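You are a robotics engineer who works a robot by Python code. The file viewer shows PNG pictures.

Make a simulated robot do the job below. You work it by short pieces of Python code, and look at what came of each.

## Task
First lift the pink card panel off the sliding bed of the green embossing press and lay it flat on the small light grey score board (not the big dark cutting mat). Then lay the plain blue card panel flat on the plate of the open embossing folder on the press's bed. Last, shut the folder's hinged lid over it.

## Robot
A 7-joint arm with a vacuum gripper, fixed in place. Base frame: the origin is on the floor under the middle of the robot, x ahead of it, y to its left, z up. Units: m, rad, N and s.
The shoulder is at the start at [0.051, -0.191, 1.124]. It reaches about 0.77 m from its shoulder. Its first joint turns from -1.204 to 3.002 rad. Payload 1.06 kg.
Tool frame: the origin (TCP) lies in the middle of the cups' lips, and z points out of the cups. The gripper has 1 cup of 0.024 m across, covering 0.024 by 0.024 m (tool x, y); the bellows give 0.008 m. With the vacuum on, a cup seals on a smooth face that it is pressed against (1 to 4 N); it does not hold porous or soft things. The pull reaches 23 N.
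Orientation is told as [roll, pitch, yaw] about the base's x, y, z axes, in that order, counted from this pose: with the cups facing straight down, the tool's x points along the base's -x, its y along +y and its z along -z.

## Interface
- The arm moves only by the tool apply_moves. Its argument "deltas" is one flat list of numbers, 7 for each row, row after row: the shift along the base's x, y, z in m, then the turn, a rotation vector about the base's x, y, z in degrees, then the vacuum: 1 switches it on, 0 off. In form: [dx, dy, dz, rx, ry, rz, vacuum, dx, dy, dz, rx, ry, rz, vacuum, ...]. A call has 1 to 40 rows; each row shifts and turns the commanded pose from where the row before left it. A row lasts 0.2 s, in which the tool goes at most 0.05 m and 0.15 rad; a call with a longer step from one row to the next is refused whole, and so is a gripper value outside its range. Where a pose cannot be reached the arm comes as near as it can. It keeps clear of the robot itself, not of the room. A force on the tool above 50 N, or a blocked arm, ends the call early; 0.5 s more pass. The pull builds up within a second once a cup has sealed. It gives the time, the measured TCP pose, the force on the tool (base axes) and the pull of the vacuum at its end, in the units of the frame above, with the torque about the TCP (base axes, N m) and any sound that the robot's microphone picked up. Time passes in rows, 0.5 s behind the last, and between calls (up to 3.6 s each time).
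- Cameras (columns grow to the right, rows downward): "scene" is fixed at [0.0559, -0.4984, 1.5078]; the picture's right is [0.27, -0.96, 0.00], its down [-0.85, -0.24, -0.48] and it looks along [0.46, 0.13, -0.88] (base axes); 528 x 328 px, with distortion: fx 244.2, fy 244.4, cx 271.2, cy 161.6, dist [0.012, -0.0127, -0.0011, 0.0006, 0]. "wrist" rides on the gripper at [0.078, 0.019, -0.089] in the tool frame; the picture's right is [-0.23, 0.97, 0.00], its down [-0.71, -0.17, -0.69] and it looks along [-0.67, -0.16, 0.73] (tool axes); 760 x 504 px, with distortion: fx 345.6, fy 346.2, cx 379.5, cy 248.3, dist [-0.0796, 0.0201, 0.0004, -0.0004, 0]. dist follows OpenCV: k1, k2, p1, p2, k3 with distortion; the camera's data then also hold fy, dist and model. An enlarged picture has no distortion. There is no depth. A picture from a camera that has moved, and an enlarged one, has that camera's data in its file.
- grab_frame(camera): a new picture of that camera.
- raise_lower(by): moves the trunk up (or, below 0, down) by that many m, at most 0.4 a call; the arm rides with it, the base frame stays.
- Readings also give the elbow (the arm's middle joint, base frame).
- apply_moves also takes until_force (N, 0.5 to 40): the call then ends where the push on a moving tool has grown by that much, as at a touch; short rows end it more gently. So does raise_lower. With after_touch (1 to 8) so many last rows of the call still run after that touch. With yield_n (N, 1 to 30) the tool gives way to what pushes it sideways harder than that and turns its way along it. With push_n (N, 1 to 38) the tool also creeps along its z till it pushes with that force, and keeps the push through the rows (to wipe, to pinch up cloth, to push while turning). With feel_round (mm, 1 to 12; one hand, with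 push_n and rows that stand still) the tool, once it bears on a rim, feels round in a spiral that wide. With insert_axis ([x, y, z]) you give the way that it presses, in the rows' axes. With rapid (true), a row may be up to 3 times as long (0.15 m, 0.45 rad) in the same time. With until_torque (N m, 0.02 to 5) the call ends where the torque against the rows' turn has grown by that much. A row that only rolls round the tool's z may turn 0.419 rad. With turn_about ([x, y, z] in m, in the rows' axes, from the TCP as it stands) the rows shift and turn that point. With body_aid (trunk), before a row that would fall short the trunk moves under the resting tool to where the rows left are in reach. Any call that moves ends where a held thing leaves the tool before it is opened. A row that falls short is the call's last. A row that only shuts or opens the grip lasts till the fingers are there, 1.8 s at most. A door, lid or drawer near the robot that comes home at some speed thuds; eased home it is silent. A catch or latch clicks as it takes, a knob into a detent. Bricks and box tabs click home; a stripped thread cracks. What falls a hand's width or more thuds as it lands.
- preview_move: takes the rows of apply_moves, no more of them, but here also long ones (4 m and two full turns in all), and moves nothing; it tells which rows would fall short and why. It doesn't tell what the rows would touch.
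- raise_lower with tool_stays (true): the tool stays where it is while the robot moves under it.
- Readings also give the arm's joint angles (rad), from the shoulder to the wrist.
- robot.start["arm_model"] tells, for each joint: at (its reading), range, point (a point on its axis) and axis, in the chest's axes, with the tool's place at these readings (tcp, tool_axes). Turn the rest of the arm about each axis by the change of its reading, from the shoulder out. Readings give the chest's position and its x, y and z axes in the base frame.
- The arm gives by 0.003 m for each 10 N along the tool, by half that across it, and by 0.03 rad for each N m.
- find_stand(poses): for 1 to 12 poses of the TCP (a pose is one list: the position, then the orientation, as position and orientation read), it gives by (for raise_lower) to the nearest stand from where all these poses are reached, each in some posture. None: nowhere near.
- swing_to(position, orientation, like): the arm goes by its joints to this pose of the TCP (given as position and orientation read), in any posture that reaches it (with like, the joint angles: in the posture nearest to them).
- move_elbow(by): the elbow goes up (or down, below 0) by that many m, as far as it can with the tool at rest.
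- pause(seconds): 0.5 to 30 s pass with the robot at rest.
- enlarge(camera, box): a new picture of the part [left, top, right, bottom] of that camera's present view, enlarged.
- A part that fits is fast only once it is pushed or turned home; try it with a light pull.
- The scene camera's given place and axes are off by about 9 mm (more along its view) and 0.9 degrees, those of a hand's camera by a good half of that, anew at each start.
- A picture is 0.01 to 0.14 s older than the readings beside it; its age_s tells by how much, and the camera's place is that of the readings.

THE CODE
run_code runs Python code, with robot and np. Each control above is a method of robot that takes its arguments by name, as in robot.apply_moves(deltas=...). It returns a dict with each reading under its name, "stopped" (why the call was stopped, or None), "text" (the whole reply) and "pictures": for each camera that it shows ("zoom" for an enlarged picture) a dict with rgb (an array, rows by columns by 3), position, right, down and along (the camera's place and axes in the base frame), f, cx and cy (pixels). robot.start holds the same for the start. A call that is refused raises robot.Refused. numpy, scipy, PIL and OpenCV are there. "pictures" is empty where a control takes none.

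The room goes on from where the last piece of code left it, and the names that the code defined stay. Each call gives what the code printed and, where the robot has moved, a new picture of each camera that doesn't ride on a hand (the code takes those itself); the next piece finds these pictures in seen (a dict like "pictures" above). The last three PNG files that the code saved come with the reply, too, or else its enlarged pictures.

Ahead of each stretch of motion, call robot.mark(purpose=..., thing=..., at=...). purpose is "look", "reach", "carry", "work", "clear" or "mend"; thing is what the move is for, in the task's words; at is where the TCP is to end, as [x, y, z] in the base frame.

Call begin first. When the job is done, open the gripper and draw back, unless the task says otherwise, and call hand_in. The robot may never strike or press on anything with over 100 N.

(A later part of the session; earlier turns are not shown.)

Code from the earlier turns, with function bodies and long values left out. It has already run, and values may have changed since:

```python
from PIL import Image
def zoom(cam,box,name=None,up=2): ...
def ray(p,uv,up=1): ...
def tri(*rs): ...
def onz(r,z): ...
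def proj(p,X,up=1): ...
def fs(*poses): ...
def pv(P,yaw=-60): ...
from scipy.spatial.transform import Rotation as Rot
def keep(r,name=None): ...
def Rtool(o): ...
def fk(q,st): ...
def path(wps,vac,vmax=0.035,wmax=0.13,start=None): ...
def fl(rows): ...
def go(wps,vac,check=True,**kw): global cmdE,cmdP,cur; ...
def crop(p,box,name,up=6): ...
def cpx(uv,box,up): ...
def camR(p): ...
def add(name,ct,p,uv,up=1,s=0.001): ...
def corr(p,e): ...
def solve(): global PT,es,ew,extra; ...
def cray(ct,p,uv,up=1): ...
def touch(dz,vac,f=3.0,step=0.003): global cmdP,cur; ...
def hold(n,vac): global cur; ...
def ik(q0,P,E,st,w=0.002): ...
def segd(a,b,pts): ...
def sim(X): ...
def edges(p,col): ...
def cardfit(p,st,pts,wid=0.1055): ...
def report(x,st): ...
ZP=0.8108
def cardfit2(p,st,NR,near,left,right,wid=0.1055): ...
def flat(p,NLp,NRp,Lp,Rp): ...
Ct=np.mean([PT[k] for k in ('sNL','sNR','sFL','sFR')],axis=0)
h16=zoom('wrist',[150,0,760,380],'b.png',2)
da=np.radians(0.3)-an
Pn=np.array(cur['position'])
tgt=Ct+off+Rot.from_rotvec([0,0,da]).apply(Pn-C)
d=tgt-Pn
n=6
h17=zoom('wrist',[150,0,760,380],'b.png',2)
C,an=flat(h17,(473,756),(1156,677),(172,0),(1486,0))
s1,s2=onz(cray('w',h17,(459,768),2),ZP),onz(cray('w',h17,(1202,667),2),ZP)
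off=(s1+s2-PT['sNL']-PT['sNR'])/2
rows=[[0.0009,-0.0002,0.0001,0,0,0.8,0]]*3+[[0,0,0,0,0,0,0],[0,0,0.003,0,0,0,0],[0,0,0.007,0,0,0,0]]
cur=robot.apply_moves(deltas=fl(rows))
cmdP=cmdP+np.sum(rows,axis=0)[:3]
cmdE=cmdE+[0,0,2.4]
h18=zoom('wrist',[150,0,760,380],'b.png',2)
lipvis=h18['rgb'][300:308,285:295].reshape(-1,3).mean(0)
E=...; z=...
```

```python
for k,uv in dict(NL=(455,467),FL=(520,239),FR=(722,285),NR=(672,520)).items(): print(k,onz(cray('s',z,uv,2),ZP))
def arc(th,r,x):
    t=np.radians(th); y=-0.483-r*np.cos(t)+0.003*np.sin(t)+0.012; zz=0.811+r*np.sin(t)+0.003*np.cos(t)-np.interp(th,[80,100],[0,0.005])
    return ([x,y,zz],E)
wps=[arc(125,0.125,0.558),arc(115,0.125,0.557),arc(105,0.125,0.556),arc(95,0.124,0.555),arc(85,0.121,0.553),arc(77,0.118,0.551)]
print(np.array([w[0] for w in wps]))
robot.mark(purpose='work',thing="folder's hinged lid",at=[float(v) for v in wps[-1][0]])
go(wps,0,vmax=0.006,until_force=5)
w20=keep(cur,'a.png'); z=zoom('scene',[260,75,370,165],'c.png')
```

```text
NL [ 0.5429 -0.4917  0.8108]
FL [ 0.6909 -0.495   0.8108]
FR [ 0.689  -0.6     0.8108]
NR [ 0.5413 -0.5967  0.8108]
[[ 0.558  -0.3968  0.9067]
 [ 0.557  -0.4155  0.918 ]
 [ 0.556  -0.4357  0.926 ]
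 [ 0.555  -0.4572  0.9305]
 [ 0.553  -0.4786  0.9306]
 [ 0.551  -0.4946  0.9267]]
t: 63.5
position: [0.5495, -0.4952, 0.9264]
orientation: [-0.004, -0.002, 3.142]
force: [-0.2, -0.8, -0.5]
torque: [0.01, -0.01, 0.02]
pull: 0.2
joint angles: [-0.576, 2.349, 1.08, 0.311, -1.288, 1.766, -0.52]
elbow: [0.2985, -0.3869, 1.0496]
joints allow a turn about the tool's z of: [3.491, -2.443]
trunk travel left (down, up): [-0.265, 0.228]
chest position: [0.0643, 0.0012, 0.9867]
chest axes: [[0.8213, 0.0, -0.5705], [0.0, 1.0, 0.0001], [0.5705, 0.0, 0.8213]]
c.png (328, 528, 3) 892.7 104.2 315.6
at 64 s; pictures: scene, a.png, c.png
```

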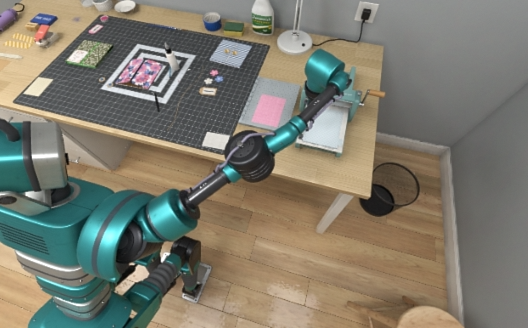

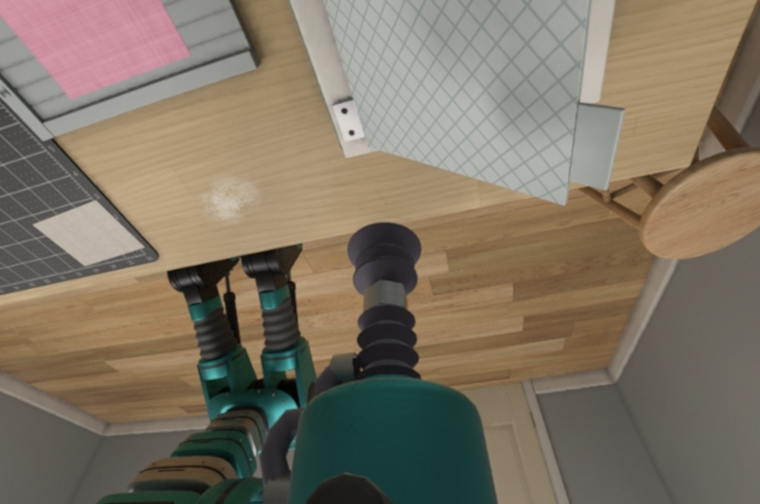

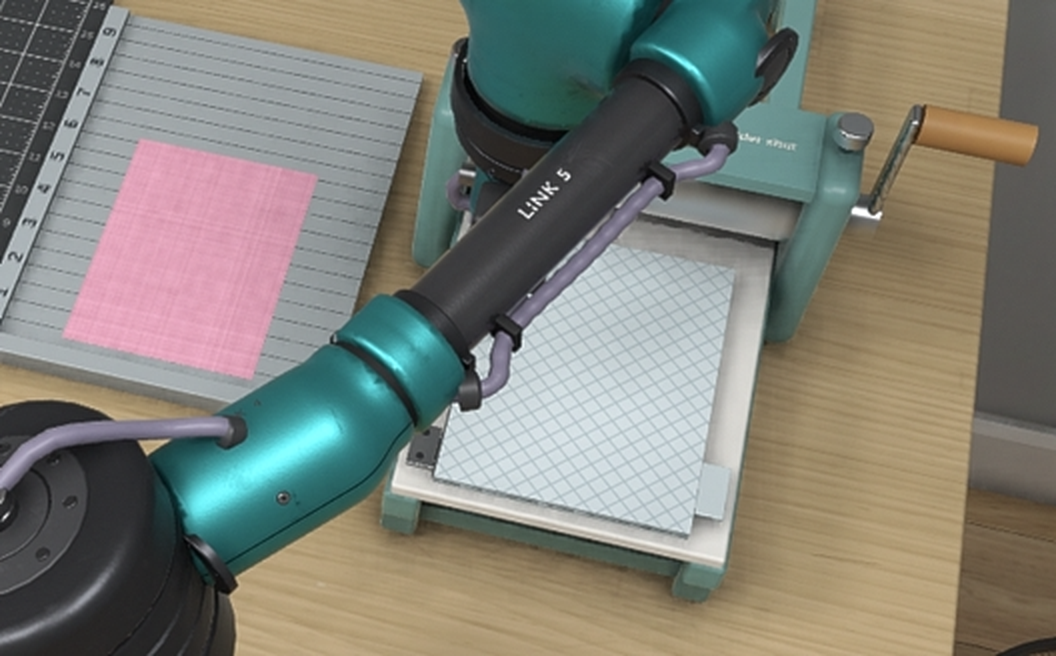

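```python
h21=zoom('wrist',[300,0,640,190],'a.png',2); z21=zoom('scene',[290,120,350,160],'b.png'); z22=zoom('scene',[282,100,362,155],'c.png')
```

```text
a.png (505, 760, 3) 723.5 173.5 584.1
b.png (328, 528, 3) 2009.1 -137.0 341.6
c.png (328, 528, 3) 1460.3 -39.1 367.3
at 64 s; pictures: a.png, b.png, c.png
```

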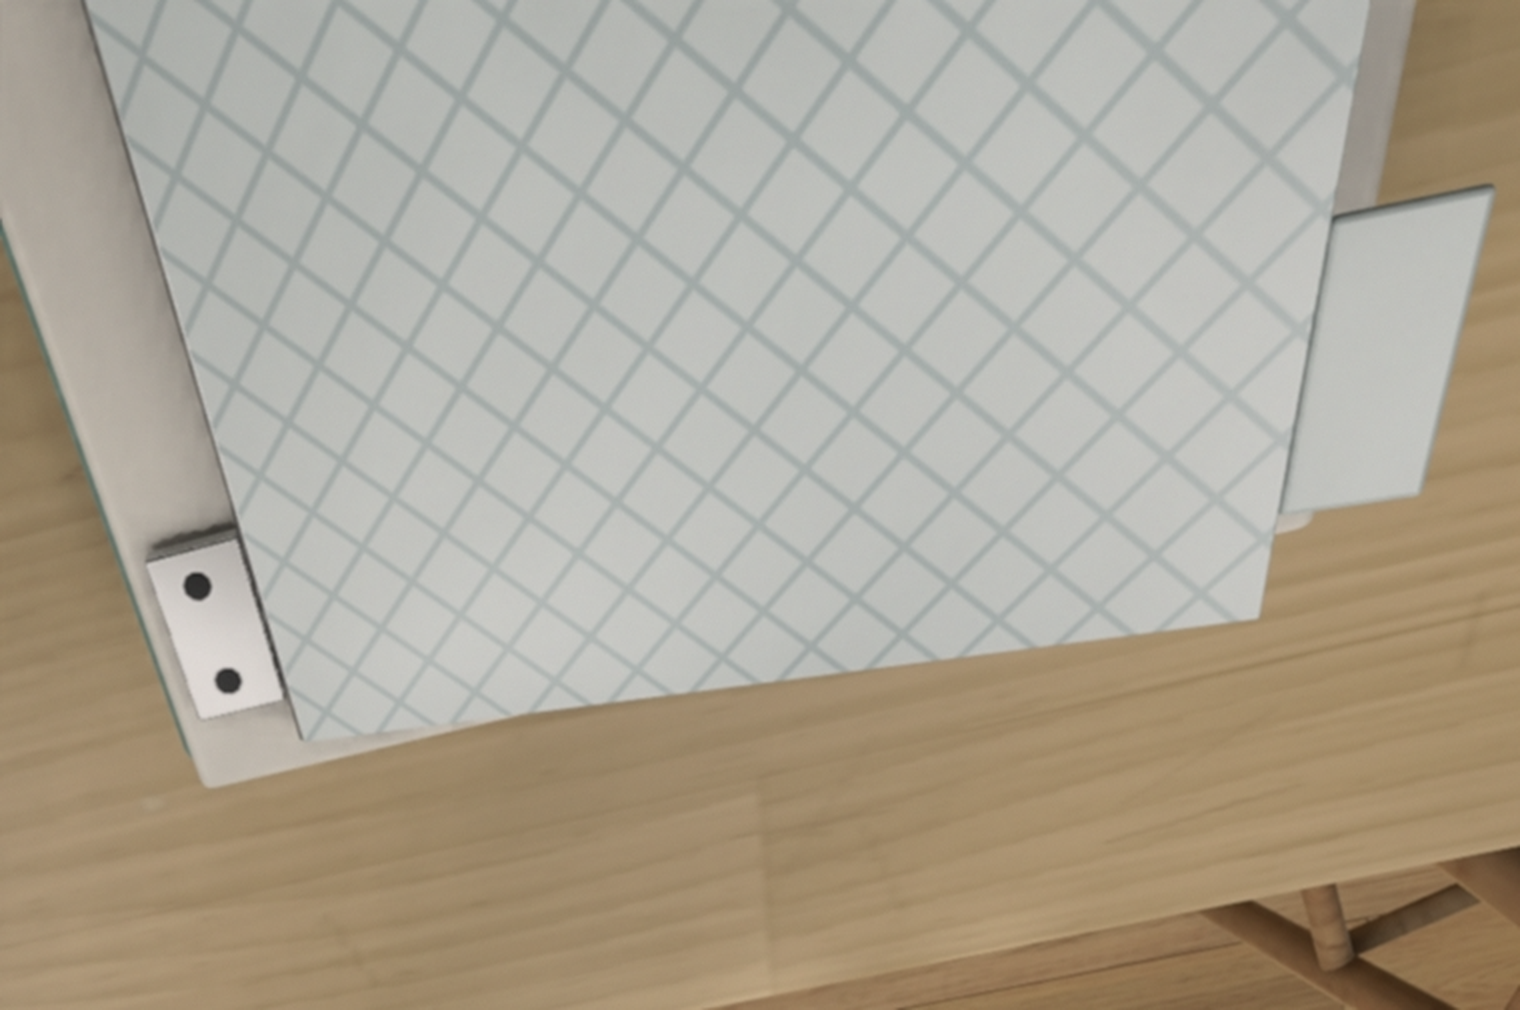

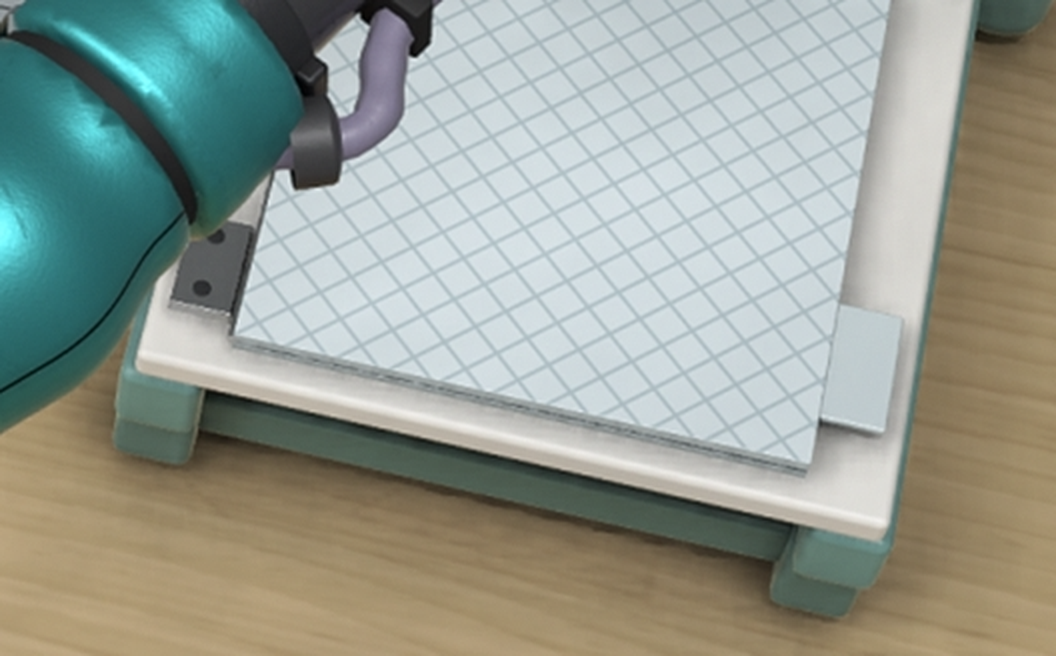

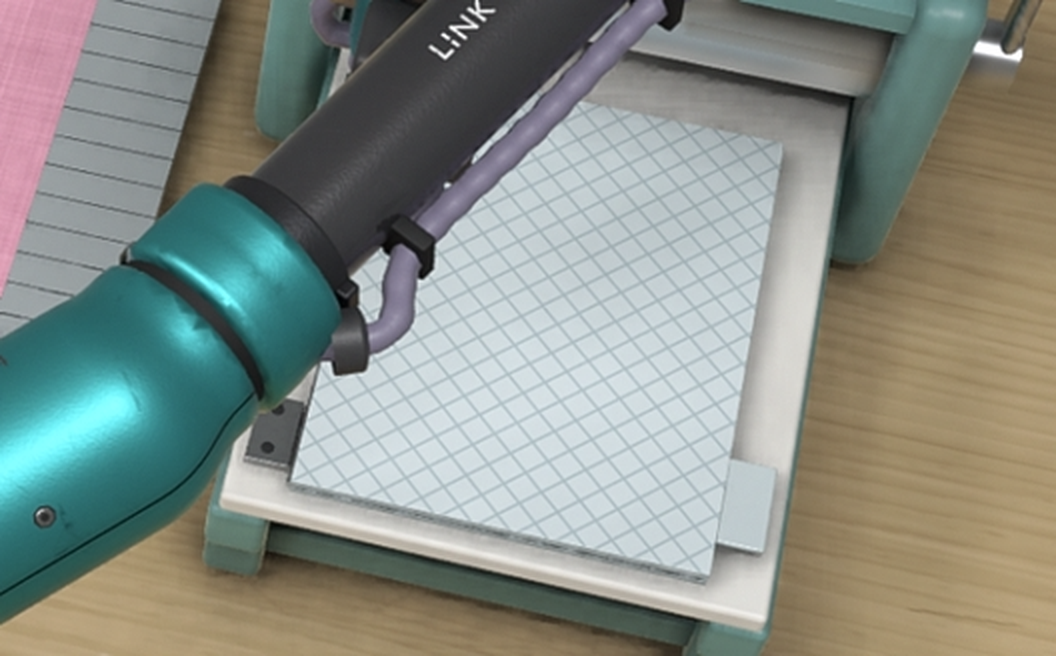

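```python
r=robot.pause(seconds=1.0); print(r['text'])
h21=zoom('wrist',[300,0,640,190],'a.png',2); z21=zoom('scene',[290,120,350,160],'b.png')
```

```text
t: 64.7
position: [0.5495, -0.4951, 0.9266]
orientation: [-0.004, 0.0, 3.142]
force: [-0.4, -0.3, 1.1]
mean force: [0.12, 0.01, 0.04]
torque: [-0.01, 0.02, 0.01]
pull: 0.0
joint angles: [-0.576, 2.349, 1.08, 0.312, -1.29, 1.766, -0.518]
elbow: [0.2985, -0.3869, 1.0496]
trunk travel left (down, up): [-0.265, 0.228]
chest position: [0.0644, 0.0013, 0.9867]
chest axes: [[0.8213, 0.0, -0.5705], [0.0, 1.0, 0.0], [0.5705, 0.0, 0.8213]]
a.png (505, 760, 3) 723.5 173.5 584.1
b.png (328, 528, 3) 2009.1 -137.0 341.6
at 65 s; pictures: scene, a.png, b.png
```

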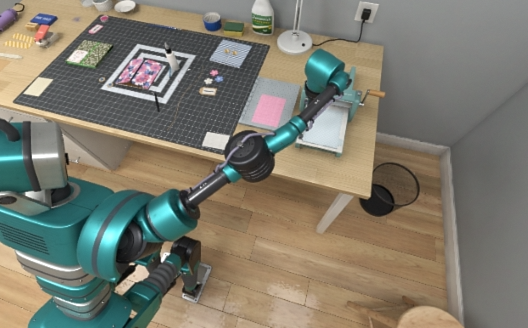

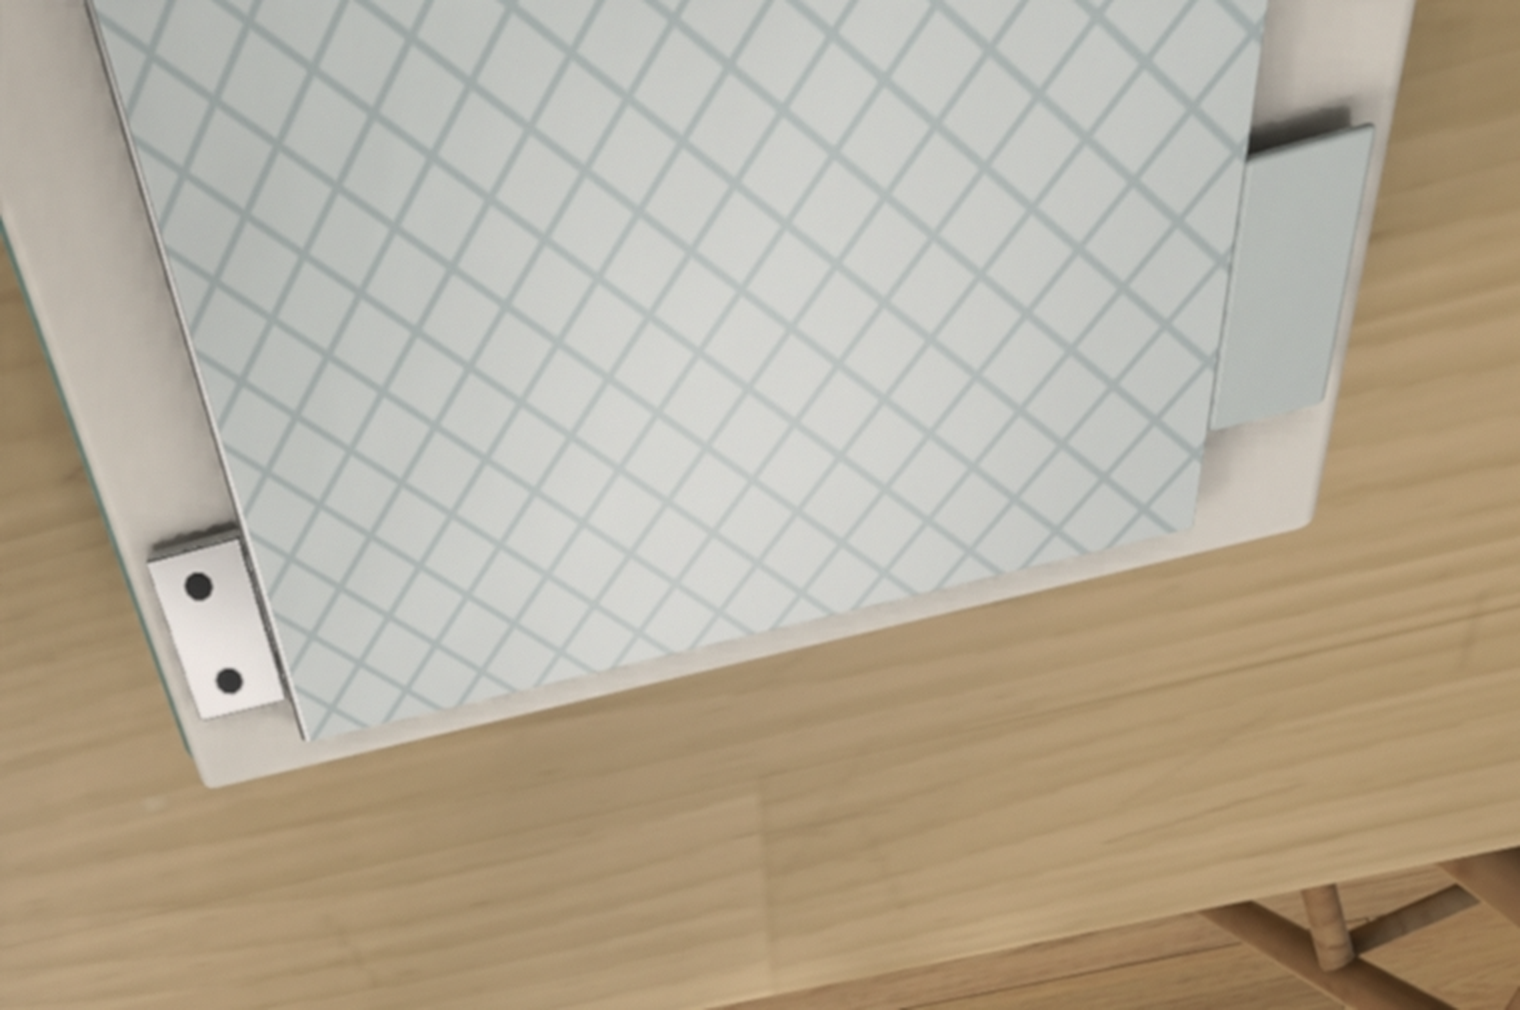

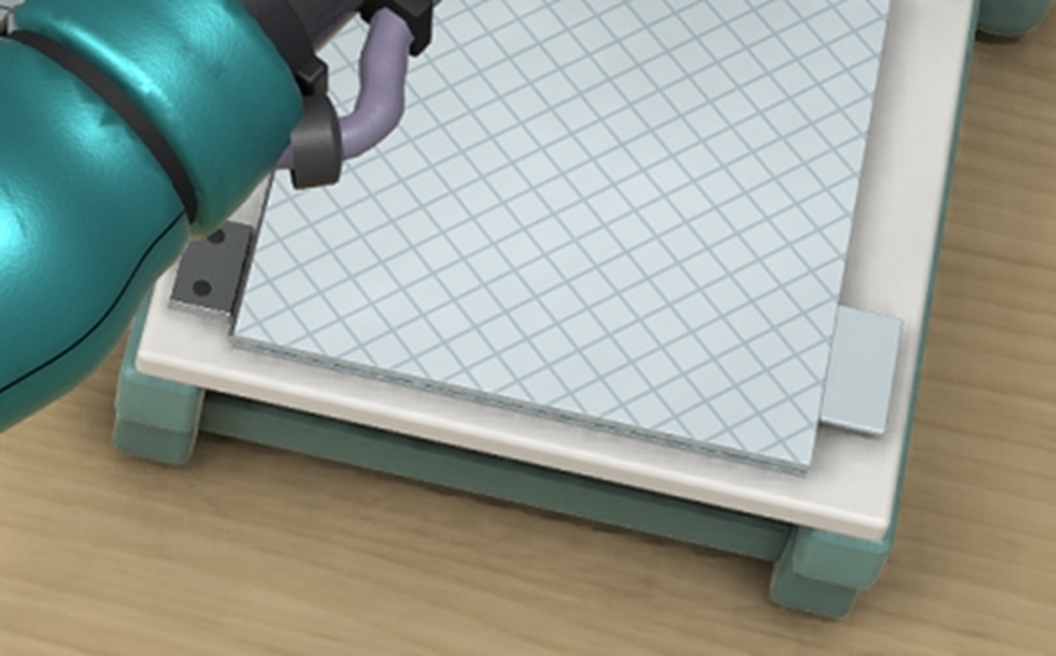

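```python
print('lid hinge corner',*tri(cray('w',h21,(309,740),2),cray('s',z21,(236,335),2)))
print('lid free corner',*tri(cray('w',h21,(1192,527),2),cray('s',z21,(809,464),2)))
robot.mark(purpose='clear',thing="folder's hinged lid",at=[0.37,-0.40,0.96])
go([([0.37,-0.40,0.96],E)],0)
zf=zoom('scene',[220,50,400,180],'a.png')
a=robot.start['pictures']['scene']['rgb']; b=robot.grab_frame(camera='scene')['pictures']['scene']['rgb']
Image.fromarray(np.vstack([a[:200,:420],b[:200,:420]])).resize((1260,1200),Image.LANCZOS).save('b.png')
```

```text
lid hinge corner [ 0.5336 -0.4839  0.8126] [0.0, 0.0]
lid free corner [ 0.5343 -0.6059  0.8131] [0.0002, 0.0002]
t: 66.5
position: [0.3709, -0.4006, 0.9592]
orientation: [-0.002, 0.004, 3.142]
force: [-0.1, 0.6, -0.4]
torque: [0.03, -0.02, 0.01]
pull: 0.1
joint angles: [-0.106, 1.71, 1.18, 1.644, -1.417, 2.014, 0.227]
elbow: [0.1351, -0.4851, 1.02]
joints allow a turn about the tool's z of: [2.793, -3.142]
trunk travel left (down, up): [-0.265, 0.228]
chest position: [0.0644, 0.0013, 0.9863]
chest axes: [[0.8211, 0.0, -0.5709], [0.0, 1.0, 0.0], [0.5709, 0.0, 0.8211]]
a.png (328, 528, 3) 619.3 166.0 281.7
at 67 s; pictures: scene, a.png, b.png
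```

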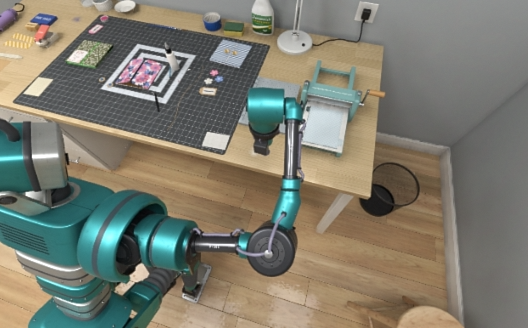

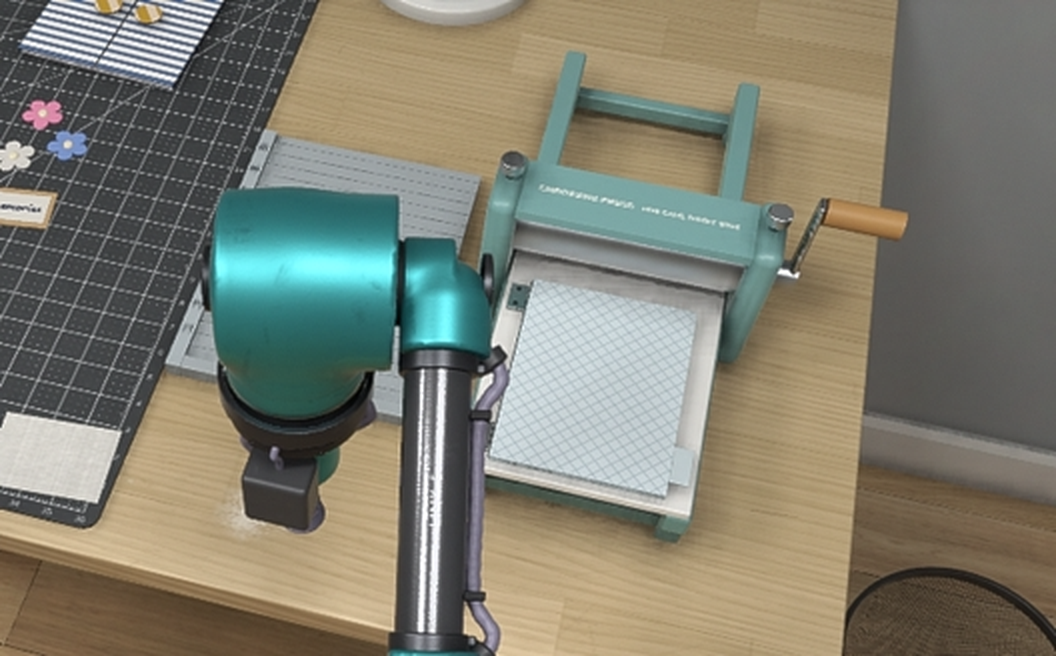

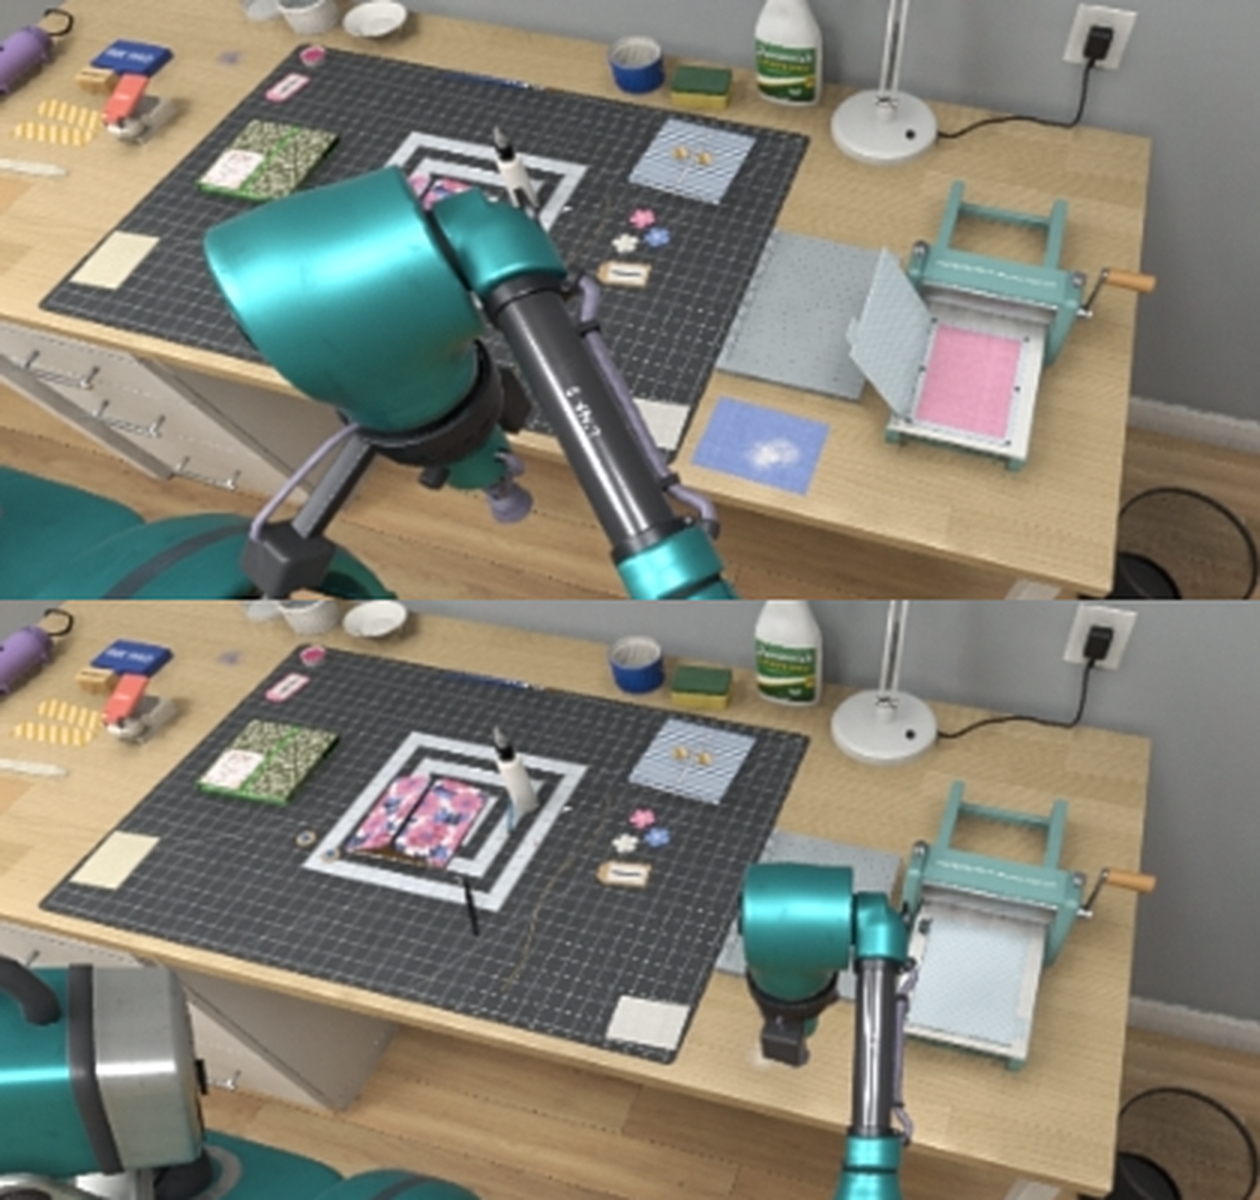

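Request:
hand_in()

```text
Handed in.
```

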